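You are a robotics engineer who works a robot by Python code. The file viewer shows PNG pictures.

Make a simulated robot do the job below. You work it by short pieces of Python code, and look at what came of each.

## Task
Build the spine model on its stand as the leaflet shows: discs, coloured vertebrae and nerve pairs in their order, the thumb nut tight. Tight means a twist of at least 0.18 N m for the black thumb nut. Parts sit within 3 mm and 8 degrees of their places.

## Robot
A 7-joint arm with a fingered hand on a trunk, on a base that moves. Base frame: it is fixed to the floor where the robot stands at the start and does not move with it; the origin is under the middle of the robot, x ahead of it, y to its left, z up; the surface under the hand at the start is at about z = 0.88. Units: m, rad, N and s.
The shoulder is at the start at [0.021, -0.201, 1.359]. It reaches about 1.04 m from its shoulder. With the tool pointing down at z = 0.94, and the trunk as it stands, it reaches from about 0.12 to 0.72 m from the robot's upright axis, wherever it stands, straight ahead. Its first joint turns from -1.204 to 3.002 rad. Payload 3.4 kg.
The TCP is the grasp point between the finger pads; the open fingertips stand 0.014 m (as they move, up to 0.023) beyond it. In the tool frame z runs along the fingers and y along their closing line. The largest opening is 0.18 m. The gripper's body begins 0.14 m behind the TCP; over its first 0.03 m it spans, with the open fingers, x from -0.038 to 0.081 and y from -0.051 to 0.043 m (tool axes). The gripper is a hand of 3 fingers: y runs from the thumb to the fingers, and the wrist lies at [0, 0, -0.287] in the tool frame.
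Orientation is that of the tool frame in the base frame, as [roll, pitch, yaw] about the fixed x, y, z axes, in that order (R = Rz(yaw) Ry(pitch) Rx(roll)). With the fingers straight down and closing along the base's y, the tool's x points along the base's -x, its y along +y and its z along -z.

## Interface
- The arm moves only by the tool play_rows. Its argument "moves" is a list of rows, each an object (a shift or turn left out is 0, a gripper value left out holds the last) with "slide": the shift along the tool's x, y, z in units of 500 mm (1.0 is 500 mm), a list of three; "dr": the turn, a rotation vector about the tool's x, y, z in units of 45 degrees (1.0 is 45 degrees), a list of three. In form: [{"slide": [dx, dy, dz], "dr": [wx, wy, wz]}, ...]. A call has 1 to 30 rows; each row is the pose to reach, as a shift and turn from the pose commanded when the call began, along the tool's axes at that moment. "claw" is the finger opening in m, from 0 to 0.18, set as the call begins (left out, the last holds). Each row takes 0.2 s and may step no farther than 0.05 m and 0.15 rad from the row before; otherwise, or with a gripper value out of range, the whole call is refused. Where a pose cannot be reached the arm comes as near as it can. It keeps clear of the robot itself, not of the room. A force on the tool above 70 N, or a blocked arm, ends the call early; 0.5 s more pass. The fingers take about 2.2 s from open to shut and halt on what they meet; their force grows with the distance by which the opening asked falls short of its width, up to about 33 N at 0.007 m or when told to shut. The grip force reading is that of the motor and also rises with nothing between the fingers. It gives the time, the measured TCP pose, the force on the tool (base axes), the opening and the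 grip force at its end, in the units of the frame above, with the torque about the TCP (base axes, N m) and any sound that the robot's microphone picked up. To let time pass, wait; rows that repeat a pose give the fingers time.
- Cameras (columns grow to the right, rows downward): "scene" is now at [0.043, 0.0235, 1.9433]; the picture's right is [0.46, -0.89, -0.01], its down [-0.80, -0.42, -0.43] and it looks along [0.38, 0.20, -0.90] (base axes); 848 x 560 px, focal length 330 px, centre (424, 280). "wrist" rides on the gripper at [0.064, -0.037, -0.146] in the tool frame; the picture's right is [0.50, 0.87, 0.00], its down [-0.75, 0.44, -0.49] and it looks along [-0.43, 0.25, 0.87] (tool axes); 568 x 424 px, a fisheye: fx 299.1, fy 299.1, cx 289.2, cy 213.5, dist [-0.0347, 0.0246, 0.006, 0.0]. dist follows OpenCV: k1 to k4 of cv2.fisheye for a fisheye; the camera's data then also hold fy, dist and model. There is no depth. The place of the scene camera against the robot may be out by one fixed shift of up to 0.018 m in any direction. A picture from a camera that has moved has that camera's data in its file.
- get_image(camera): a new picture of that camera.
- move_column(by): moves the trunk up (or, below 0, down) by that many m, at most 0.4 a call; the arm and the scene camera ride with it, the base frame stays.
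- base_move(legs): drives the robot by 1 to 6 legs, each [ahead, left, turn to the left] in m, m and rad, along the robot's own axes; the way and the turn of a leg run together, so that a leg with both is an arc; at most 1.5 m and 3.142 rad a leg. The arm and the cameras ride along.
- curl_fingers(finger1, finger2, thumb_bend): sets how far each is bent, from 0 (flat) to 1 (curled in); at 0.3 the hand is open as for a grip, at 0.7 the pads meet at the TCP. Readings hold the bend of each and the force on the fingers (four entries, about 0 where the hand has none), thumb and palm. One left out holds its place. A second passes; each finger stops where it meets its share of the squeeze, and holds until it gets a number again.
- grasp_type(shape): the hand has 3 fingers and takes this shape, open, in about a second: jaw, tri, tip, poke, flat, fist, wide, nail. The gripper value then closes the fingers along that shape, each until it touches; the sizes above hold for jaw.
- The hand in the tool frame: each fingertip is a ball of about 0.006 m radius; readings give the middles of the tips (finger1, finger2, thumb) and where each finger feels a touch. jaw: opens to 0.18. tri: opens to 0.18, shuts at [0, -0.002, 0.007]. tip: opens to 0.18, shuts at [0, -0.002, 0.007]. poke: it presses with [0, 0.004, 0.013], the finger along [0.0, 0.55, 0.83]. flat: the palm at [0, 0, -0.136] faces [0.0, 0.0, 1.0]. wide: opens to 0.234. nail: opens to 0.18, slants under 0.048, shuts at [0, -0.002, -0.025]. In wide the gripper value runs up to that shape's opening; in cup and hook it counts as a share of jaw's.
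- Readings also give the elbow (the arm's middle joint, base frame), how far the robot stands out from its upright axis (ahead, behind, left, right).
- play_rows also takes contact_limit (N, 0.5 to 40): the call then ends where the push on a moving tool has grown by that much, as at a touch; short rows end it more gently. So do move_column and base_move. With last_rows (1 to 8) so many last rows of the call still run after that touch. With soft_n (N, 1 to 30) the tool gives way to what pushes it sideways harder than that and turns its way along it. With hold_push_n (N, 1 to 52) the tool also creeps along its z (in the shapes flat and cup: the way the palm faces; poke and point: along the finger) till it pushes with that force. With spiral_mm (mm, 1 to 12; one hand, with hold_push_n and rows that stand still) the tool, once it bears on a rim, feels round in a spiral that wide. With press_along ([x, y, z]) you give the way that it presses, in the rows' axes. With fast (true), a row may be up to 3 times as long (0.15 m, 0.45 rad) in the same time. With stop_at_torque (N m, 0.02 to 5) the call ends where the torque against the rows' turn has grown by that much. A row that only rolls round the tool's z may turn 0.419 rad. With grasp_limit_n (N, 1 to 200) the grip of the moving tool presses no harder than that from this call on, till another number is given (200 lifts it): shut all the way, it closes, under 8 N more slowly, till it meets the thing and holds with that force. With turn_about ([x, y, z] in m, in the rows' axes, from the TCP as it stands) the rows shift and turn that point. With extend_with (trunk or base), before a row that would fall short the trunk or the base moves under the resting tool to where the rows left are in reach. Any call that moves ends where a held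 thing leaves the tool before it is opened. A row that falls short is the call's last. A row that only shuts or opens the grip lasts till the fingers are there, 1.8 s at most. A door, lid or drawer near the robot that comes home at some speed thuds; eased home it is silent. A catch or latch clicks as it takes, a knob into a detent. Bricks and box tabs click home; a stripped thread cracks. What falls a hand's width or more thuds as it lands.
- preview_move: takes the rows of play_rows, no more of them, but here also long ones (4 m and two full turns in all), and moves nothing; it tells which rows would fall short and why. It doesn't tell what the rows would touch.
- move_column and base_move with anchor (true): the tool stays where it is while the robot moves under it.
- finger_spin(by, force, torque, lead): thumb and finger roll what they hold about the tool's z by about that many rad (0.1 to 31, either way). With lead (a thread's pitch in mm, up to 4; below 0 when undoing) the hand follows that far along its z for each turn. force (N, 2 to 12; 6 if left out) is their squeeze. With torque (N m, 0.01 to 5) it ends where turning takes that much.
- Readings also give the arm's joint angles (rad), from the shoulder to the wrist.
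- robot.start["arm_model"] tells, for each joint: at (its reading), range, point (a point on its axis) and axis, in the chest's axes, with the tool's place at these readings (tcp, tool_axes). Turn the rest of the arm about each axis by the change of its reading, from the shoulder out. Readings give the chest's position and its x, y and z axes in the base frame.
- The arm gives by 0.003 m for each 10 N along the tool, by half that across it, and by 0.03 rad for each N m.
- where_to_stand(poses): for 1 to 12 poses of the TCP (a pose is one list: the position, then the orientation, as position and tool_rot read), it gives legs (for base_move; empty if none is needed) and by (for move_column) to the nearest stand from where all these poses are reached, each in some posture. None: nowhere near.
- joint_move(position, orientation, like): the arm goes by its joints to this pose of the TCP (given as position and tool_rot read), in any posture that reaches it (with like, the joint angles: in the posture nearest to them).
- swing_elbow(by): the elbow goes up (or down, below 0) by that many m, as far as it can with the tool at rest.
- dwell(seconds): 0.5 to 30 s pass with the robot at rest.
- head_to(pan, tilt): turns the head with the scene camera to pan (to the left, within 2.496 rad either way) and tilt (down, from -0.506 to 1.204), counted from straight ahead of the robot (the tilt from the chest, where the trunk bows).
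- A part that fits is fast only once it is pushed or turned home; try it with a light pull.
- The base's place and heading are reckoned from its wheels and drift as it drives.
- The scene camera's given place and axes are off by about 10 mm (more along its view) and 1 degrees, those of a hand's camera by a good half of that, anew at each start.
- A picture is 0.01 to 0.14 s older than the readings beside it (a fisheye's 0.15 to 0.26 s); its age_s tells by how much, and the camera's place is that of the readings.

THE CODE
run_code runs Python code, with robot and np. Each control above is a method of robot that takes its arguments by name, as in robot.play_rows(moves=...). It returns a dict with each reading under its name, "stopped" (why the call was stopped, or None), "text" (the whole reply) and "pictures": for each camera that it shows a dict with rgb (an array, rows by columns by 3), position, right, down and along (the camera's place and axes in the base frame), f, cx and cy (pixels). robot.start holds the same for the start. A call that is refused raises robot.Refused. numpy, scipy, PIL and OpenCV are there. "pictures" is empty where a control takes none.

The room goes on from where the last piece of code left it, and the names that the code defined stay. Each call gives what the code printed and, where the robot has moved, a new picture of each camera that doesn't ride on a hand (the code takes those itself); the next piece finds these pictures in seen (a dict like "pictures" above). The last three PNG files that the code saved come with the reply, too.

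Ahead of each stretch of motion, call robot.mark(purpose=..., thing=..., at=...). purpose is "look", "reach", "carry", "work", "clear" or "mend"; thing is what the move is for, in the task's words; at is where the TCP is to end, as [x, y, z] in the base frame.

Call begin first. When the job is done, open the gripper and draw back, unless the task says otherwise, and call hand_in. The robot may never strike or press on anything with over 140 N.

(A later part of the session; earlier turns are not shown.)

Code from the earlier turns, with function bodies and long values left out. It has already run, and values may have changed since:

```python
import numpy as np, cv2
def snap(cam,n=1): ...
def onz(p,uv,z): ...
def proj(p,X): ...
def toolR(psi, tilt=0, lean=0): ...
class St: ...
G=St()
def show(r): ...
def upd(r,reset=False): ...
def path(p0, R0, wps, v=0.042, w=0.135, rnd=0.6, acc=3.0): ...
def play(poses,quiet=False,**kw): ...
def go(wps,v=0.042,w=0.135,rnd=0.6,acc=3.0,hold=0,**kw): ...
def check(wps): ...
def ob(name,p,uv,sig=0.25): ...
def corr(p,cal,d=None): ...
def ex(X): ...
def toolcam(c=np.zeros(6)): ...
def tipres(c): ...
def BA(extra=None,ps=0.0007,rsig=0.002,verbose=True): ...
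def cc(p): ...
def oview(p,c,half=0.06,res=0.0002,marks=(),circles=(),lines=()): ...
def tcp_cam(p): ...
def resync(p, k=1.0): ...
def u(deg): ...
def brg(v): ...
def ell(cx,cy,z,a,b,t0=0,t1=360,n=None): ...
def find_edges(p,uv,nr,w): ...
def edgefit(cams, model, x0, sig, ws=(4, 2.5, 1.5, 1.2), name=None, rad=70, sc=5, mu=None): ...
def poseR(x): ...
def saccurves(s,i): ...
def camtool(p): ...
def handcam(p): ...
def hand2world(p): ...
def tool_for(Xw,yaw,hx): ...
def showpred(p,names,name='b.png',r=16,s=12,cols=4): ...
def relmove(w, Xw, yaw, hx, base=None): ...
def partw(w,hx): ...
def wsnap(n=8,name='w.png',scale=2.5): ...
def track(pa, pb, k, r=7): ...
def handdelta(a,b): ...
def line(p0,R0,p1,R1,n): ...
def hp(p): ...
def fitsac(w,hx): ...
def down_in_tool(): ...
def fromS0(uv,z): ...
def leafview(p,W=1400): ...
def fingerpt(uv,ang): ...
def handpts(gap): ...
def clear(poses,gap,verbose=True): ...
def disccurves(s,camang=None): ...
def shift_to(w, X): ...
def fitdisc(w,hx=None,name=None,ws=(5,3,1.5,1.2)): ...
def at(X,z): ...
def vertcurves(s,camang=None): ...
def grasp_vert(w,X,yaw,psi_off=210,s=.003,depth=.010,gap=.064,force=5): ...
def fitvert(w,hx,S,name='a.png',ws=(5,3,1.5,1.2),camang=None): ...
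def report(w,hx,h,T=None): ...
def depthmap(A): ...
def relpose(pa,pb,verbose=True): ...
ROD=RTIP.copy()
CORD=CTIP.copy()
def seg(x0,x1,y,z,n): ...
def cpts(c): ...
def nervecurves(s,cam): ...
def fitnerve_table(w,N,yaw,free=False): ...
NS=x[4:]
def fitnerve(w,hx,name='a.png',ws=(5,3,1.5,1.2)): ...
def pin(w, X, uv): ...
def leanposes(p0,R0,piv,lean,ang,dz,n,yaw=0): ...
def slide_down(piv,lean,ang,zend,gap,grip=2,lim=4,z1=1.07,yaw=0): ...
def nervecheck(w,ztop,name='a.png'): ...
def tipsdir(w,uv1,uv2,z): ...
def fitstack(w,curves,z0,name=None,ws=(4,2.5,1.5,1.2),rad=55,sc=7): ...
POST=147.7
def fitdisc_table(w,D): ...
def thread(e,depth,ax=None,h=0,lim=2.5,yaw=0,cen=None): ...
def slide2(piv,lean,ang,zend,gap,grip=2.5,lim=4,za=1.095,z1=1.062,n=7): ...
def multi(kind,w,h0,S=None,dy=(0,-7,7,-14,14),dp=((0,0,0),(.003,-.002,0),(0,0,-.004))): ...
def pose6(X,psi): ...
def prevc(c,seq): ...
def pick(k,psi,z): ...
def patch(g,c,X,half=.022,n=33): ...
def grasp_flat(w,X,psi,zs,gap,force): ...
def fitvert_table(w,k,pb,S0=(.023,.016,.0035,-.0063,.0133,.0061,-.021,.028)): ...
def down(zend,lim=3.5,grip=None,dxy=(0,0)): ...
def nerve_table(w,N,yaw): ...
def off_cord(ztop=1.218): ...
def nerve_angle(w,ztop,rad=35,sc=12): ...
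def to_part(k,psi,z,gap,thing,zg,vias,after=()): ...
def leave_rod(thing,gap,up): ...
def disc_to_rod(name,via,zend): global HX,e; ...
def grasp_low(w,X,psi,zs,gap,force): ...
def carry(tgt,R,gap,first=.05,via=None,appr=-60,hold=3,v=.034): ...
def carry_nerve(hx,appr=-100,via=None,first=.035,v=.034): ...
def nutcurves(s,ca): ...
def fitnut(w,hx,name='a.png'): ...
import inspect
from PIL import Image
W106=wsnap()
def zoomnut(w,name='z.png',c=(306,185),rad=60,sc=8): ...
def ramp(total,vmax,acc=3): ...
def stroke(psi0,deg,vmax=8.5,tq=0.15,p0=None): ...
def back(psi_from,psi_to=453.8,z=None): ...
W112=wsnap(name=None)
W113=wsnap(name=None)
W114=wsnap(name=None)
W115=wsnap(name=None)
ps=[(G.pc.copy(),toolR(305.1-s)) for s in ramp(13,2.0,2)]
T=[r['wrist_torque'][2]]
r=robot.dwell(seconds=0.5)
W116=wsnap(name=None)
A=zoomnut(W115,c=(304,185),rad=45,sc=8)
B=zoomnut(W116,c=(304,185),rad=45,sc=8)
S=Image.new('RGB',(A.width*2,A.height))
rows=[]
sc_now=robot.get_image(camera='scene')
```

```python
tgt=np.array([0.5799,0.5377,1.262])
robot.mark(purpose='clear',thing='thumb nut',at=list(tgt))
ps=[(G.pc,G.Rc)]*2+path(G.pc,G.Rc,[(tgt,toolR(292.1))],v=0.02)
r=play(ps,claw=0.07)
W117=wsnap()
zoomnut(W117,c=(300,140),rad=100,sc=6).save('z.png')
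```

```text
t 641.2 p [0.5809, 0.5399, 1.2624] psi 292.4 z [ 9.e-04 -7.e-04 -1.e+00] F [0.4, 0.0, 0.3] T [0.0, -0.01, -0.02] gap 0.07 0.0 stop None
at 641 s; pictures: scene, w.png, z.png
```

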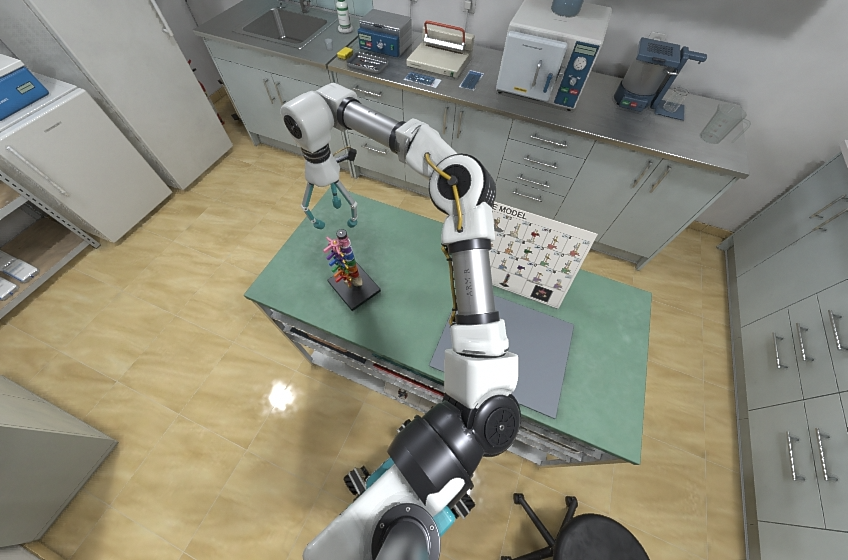

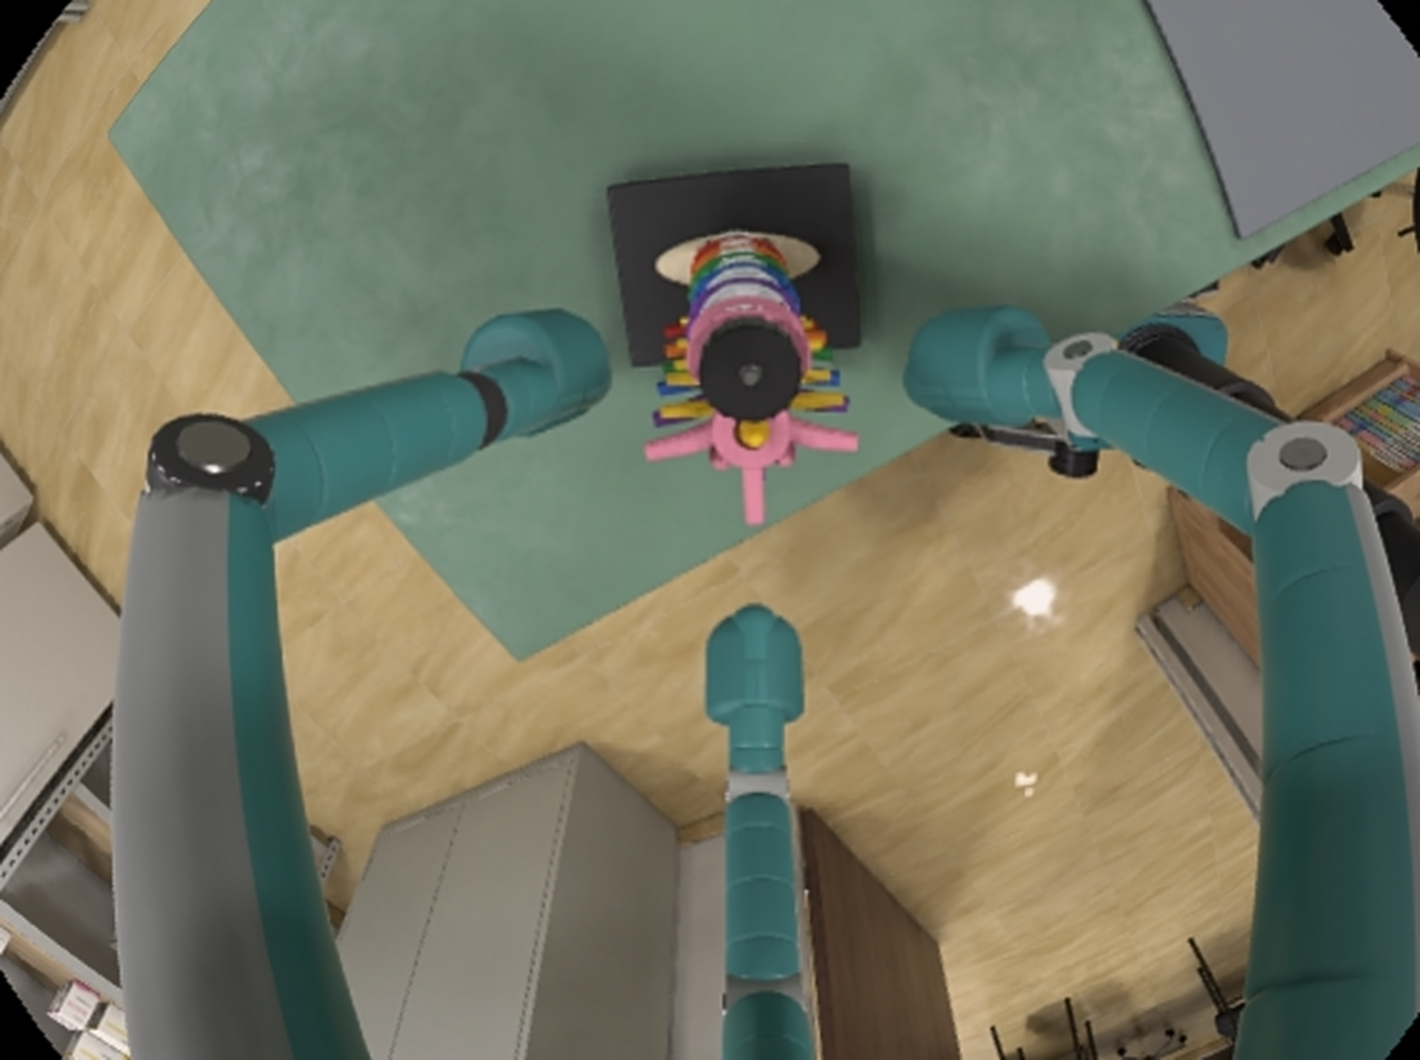

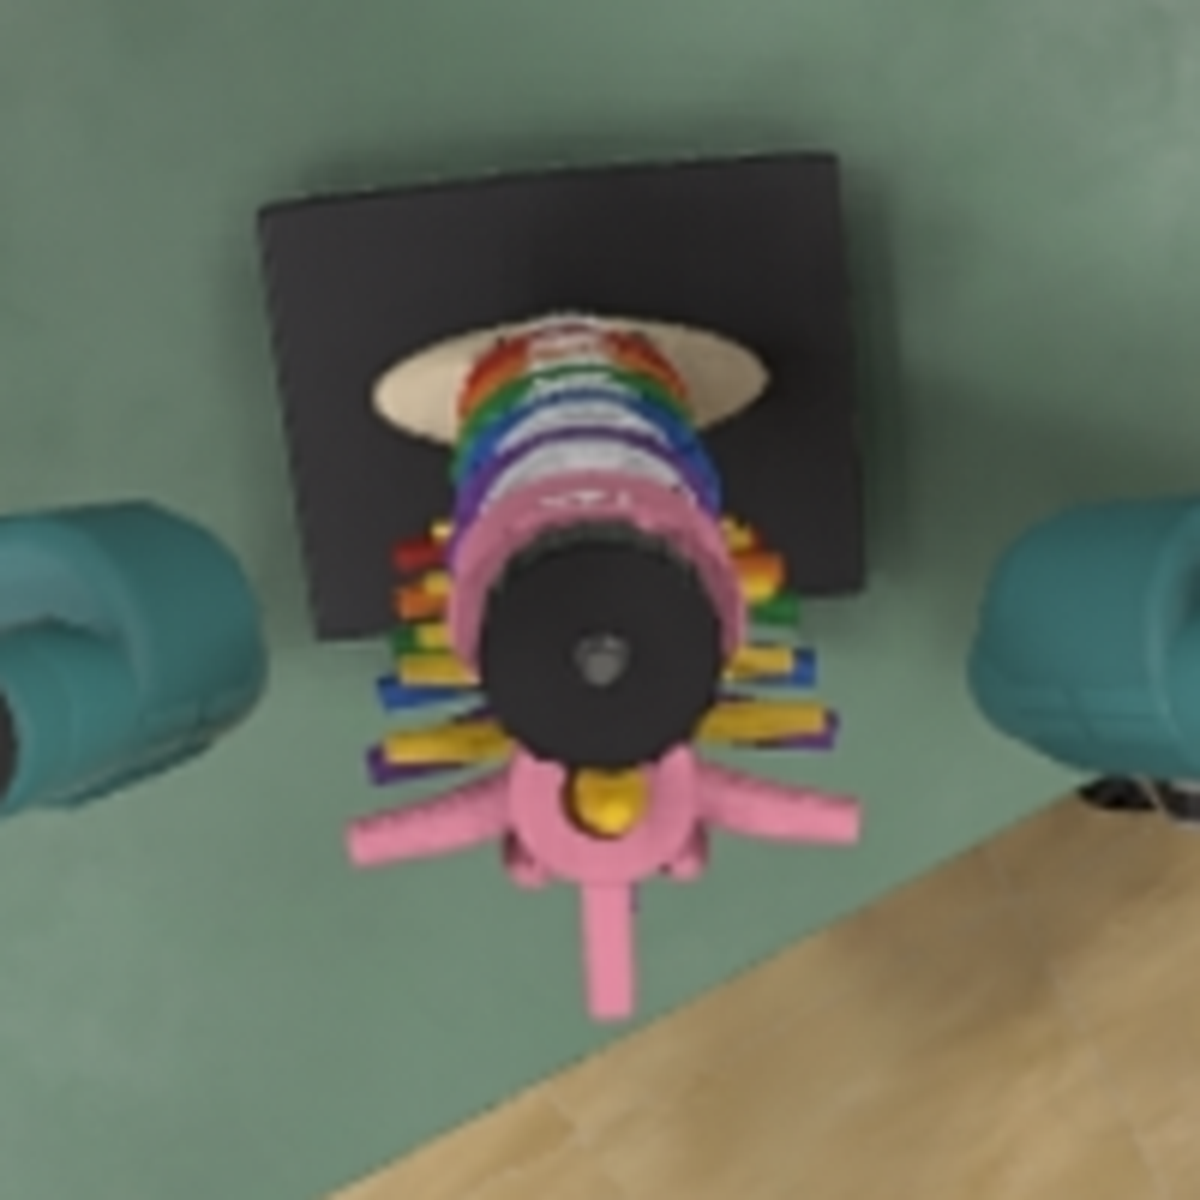

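```python
print(NS)
W117=wsnap(n=16,name=None)
im=Image.fromarray(W117['rgb']).crop((250,115,350,195)).resize((1500,1200),Image.BICUBIC)
from PIL import ImageDraw
c=cc(W117)
im.save('a.png')
```

```text
[ 0.0091297   0.00569325  0.01135436 -0.00548976  0.00284559]
at 641 s; pictures: a.png
```

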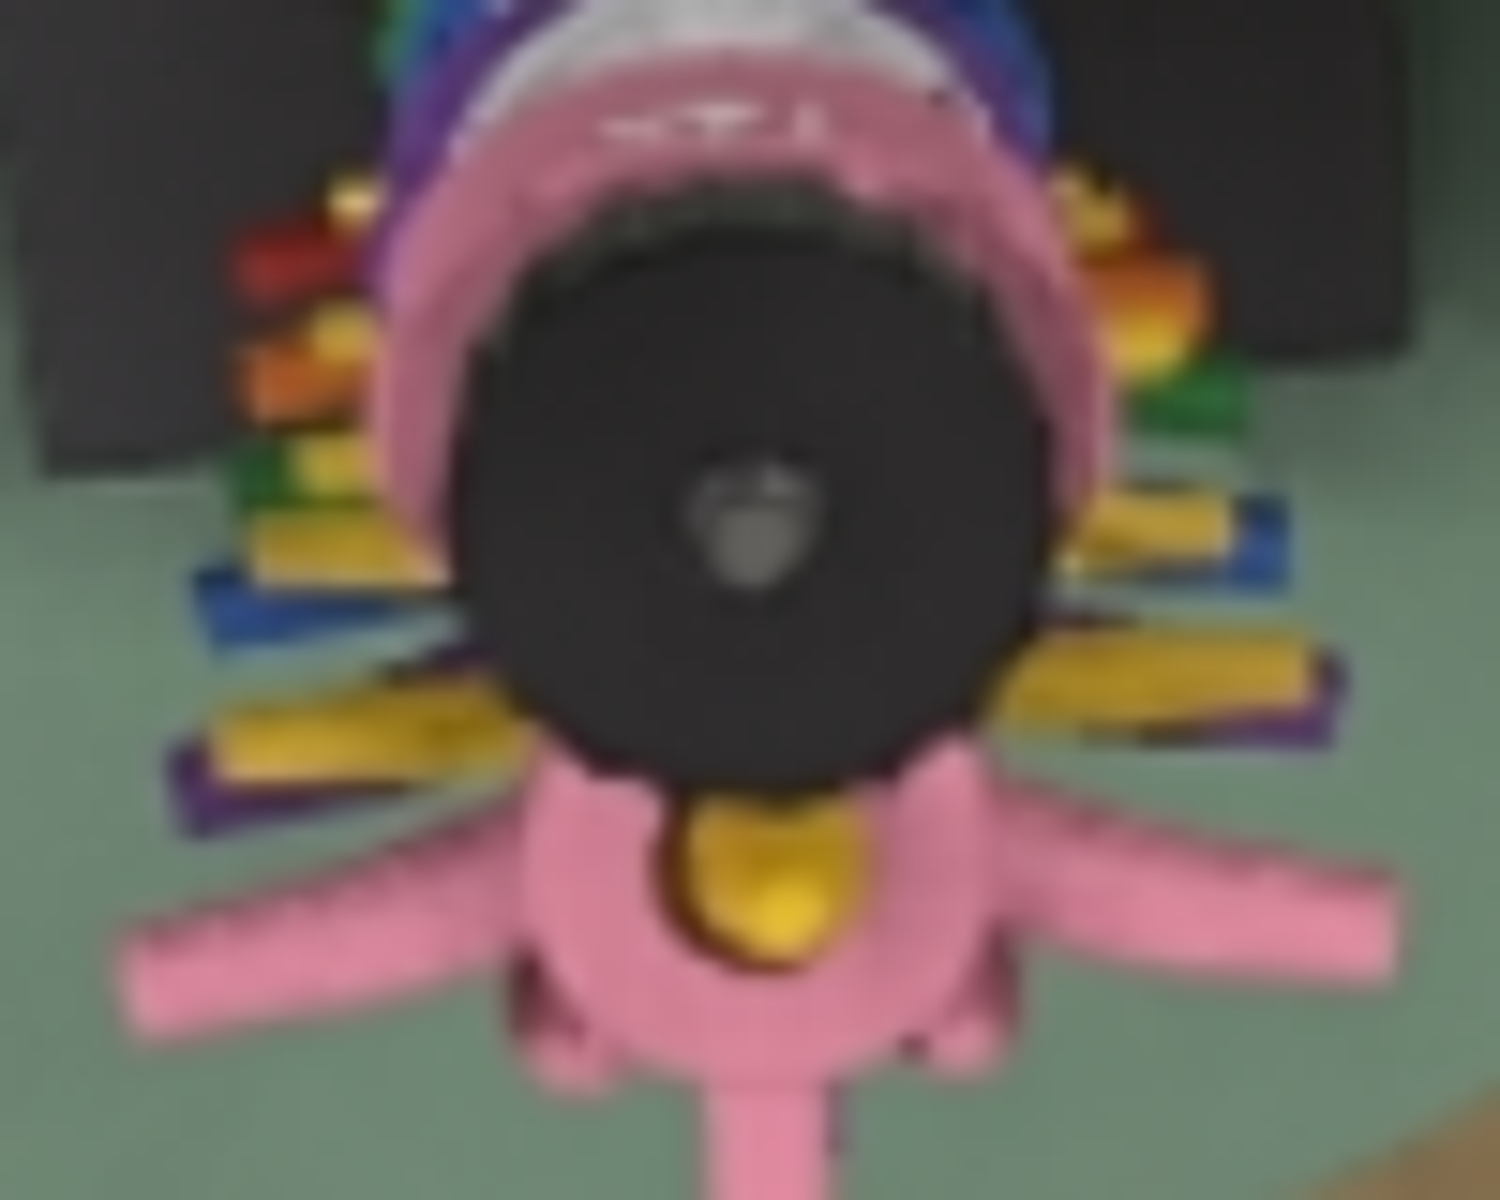

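```python
def px(p,o=(250,115),s=15): return np.array([o[0]+p[0]/s-.5,o[1]+p[1]/s-.5])
def ang(l,r,z,**k):
    P=onz(c,np.array([px(l,**k),px(r,**k)]),z);d=P[1]-P[0];return np.degrees(np.arctan2(d[1],d[0])),np.linalg.norm(d),P.mean(0)
b0,L,_=ang((258,212),(836,154),0.897,o=(200,40),s=6);print('base edge',b0,L,'POST+90',POST+90-360)
for n,l,r,z in [('n5',(212,748),(1312,675),1.1345),('n4',(248,553),(1232,522),1.100),('n3',(290,466),(1195,335),1.0665),('n2',(312,333),(1135,210),1.033),('n1',(328,202),(1105,185),.9985),
  ('pink',(120,985),(1398,928),1.156),('purple',(170,795),(1342,700),1.123),('blue',(197,612),(1290,545),1.089),('green',(228,485),(1250,400),1.055),('orange',(242,385),(1210,295),1.021),('red',(235,268),(1165,235),.988)]:
    A_,L,M=ang(l,r,z);print(n,'%.1f'%(A_-b0),'len %.4f'%L,((M[:2]-CORD[:2])*1000).round(1))
```

```text
base edge -121.85397260193858 0.15877410328500144 POST+90 -122.30000000000001
n5 -1.8 len 0.0691 [-1.8  2.1]
n4 -3.9 len 0.0686 [-1.   1.9]
n3 2.9 len 0.0701 [-1.2  0.6]
n2 3.1 len 0.0695 [ 0.8 -0.2]
n1 -4.5 len 0.0706 [-0.3  0.1]
pink -3.2 len 0.0755 [-7.4  7.4]
purple -0.9 len 0.0772 [-7.  6.]
blue -2.1 len 0.0795 [-6.5  5.3]
green -0.8 len 0.0817 [-6.5  4.5]
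orange -0.2 len 0.0844 [-6.7  4.8]
red -3.7 len 0.0872 [-5.8  5.9]
at 641 s; pictures: none, as the robot has not moved
```

```python
tgt=np.array([0.535,0.345,1.245])
wps=[(np.array([0.565,0.475,1.265]),toolR(282)),(tgt,toolR(255))]
print(check(path(G.pc,G.Rc,wps)))
robot.mark(purpose='clear',thing='spine model',at=list(tgt))
r=go(wps,claw=0.16)
W118=wsnap(n=12)
c2=cc(W118);uv=proj(c2,np.array([at(ROD,1.06)]))[0];print(uv)
zoomnut(W118,c=(int(uv[0]),int(uv[1])),rad=90,sc=7).save('z.png')
```

```text
every row is in reach
t 643.4 p [0.5361, 0.3447, 1.2445] psi 255.2 z [ 0.0023  0.0025 -1.    ] F [0.4, 0.2, 0.7] T [0.0, -0.02, 0.02] gap 0.1609 0.0 stop None
226.90976202971228
Traceback (most recent call last):
  File "code178", line 8, in <module>
    zoomnut(W118,c=(int(uv[0]),int(uv[1])),rad=90,sc=7).save('z.png')
                        ~~^^^
IndexError: invalid index to scalar variable.
at 643 s; pictures: scene, w.png
```

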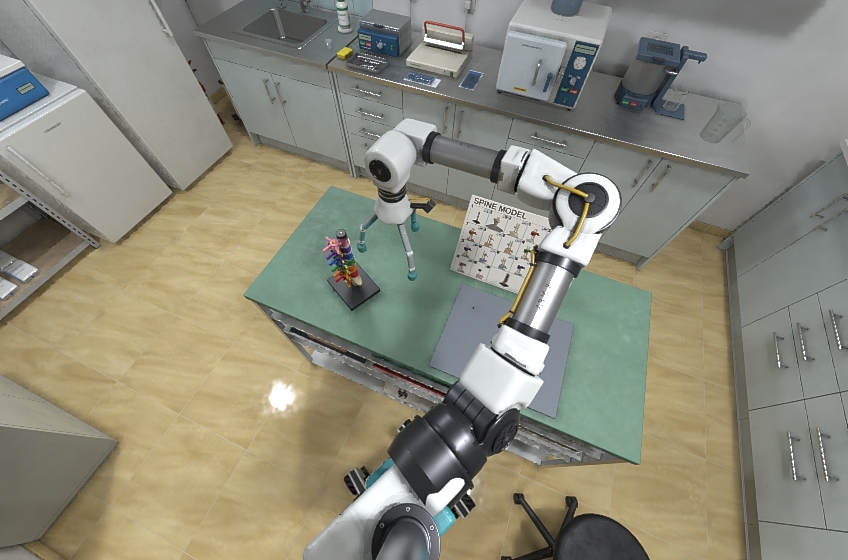

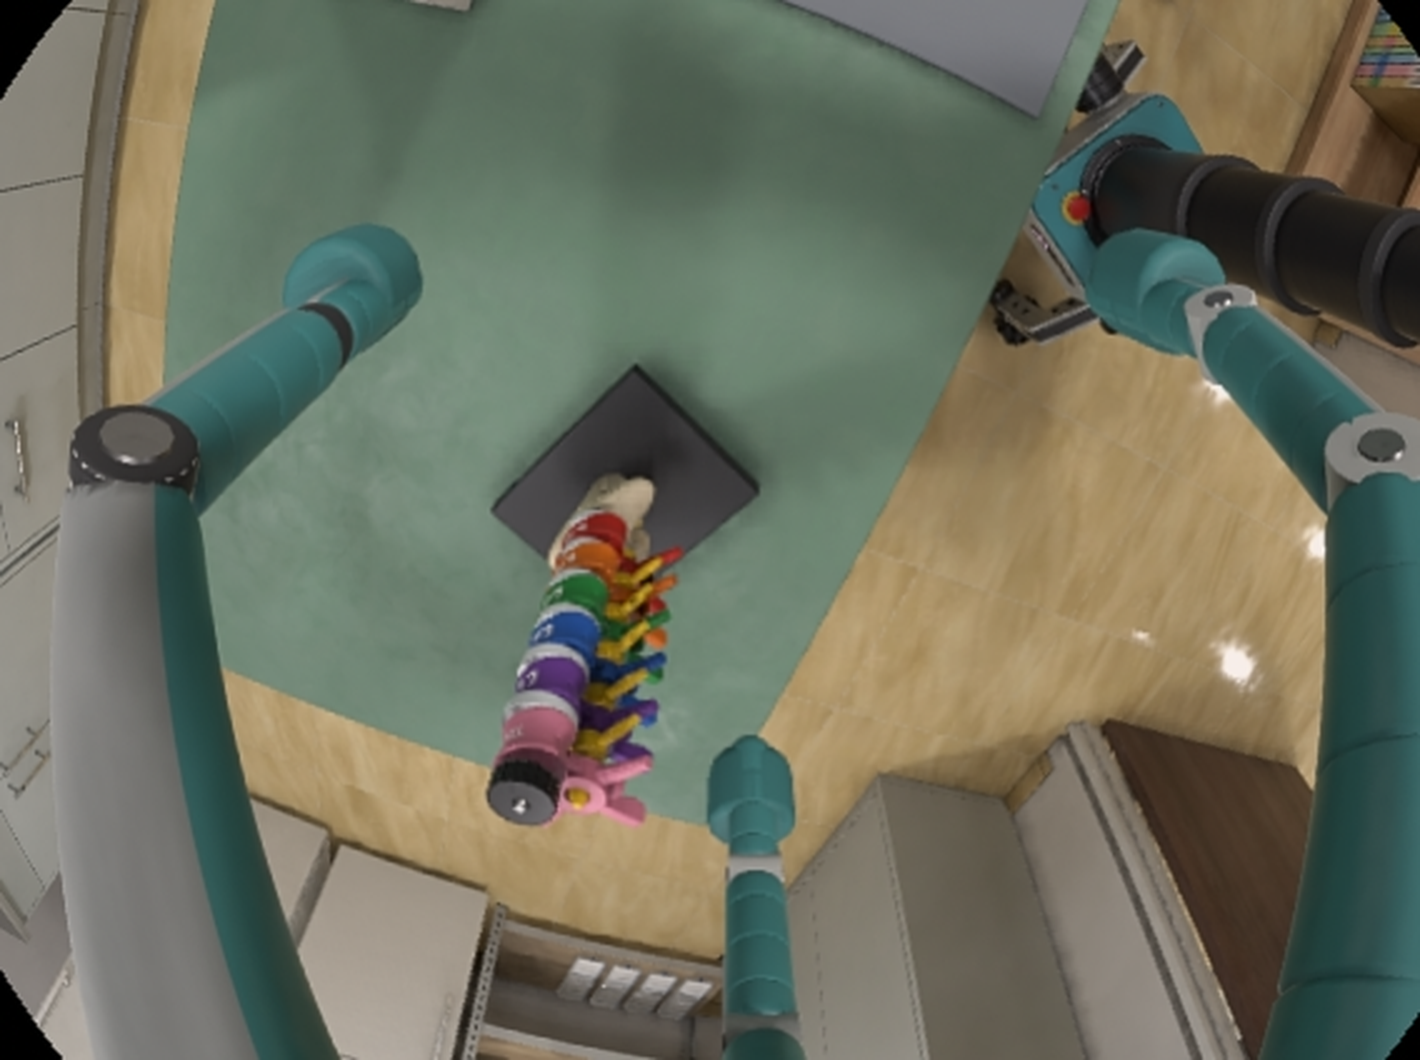

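```python
zoomnut(W118,c=(235,258),rad=85,sc=7).rotate(180).save('z.png')
s=snap('scene',12)
A=Image.fromarray(s['rgb']).crop((310,220,390,315)).resize((640,760),Image.LANCZOS)
B=Image.fromarray(s['rgb']).crop((440,185,560,328)).resize((638,760),Image.LANCZOS)
S=Image.new('RGB',(1280,760));S.paste(A,(0,0));S.paste(B,(640,0));S.save('a.png')
C=Image.fromarray(W106['rgb']).crop((25,75,70,115)).resize((900,800),Image.LANCZOS);C.save('b.png')
```

```text
at 643 s; pictures: z.png, a.png, b.png
```

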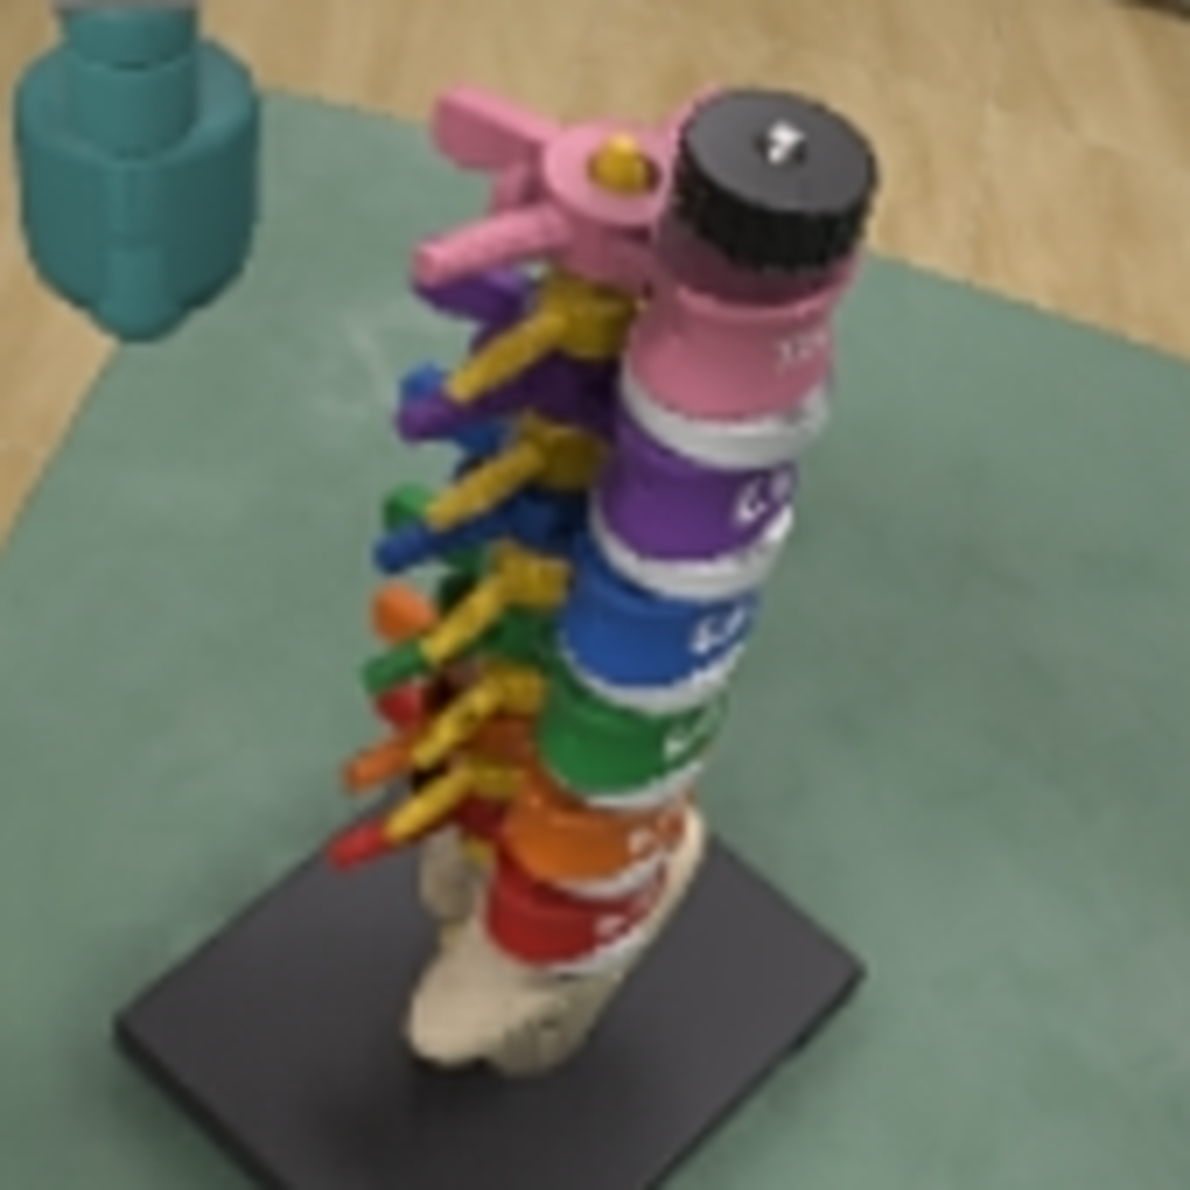

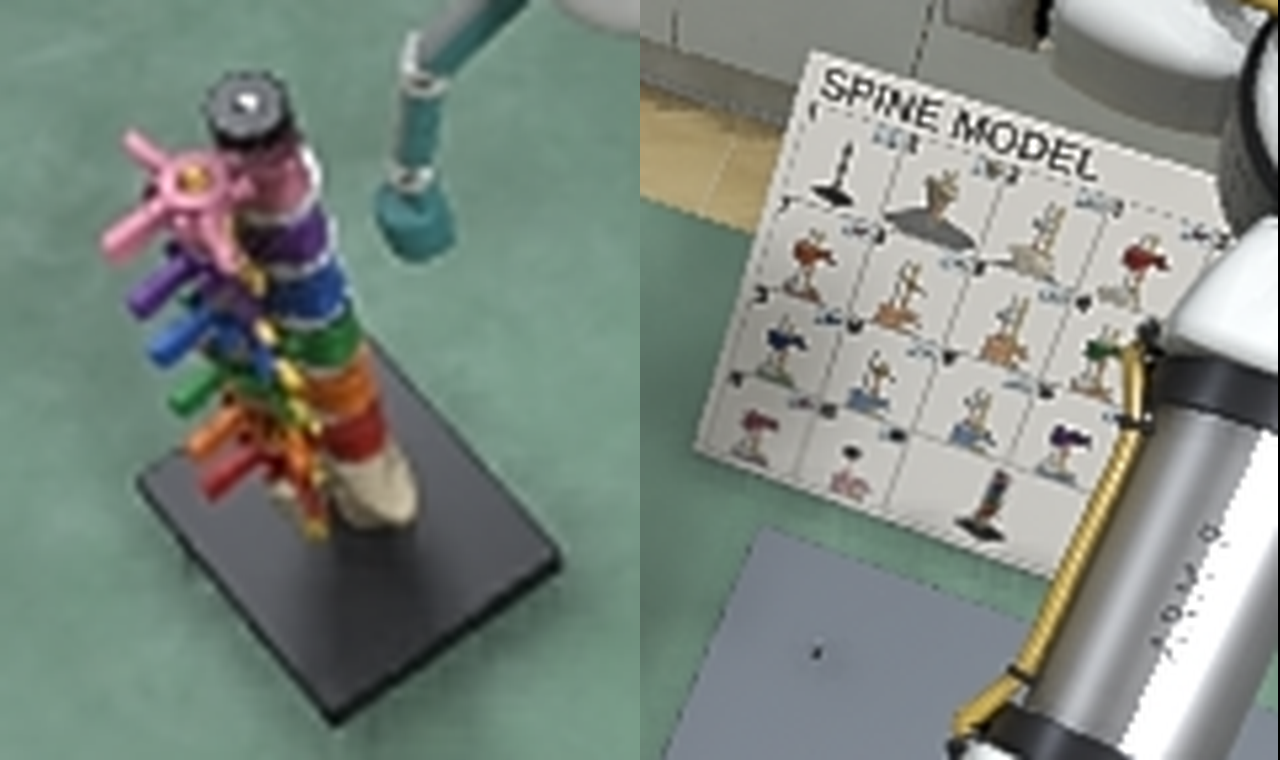

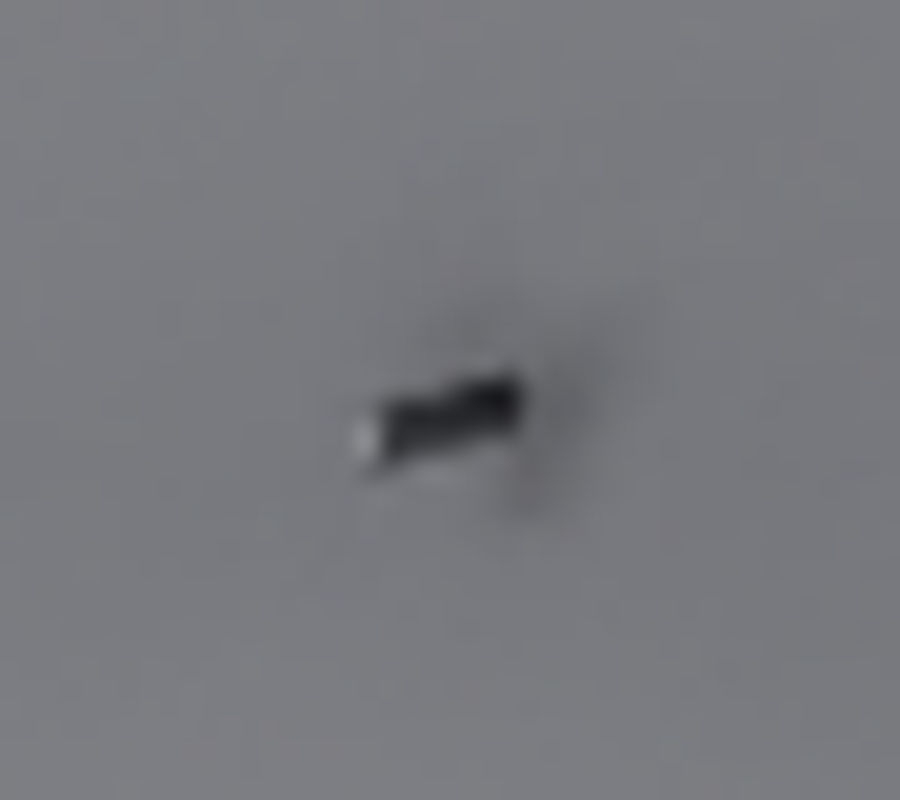

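Request:
hand_in()

```text
Handed in.
```

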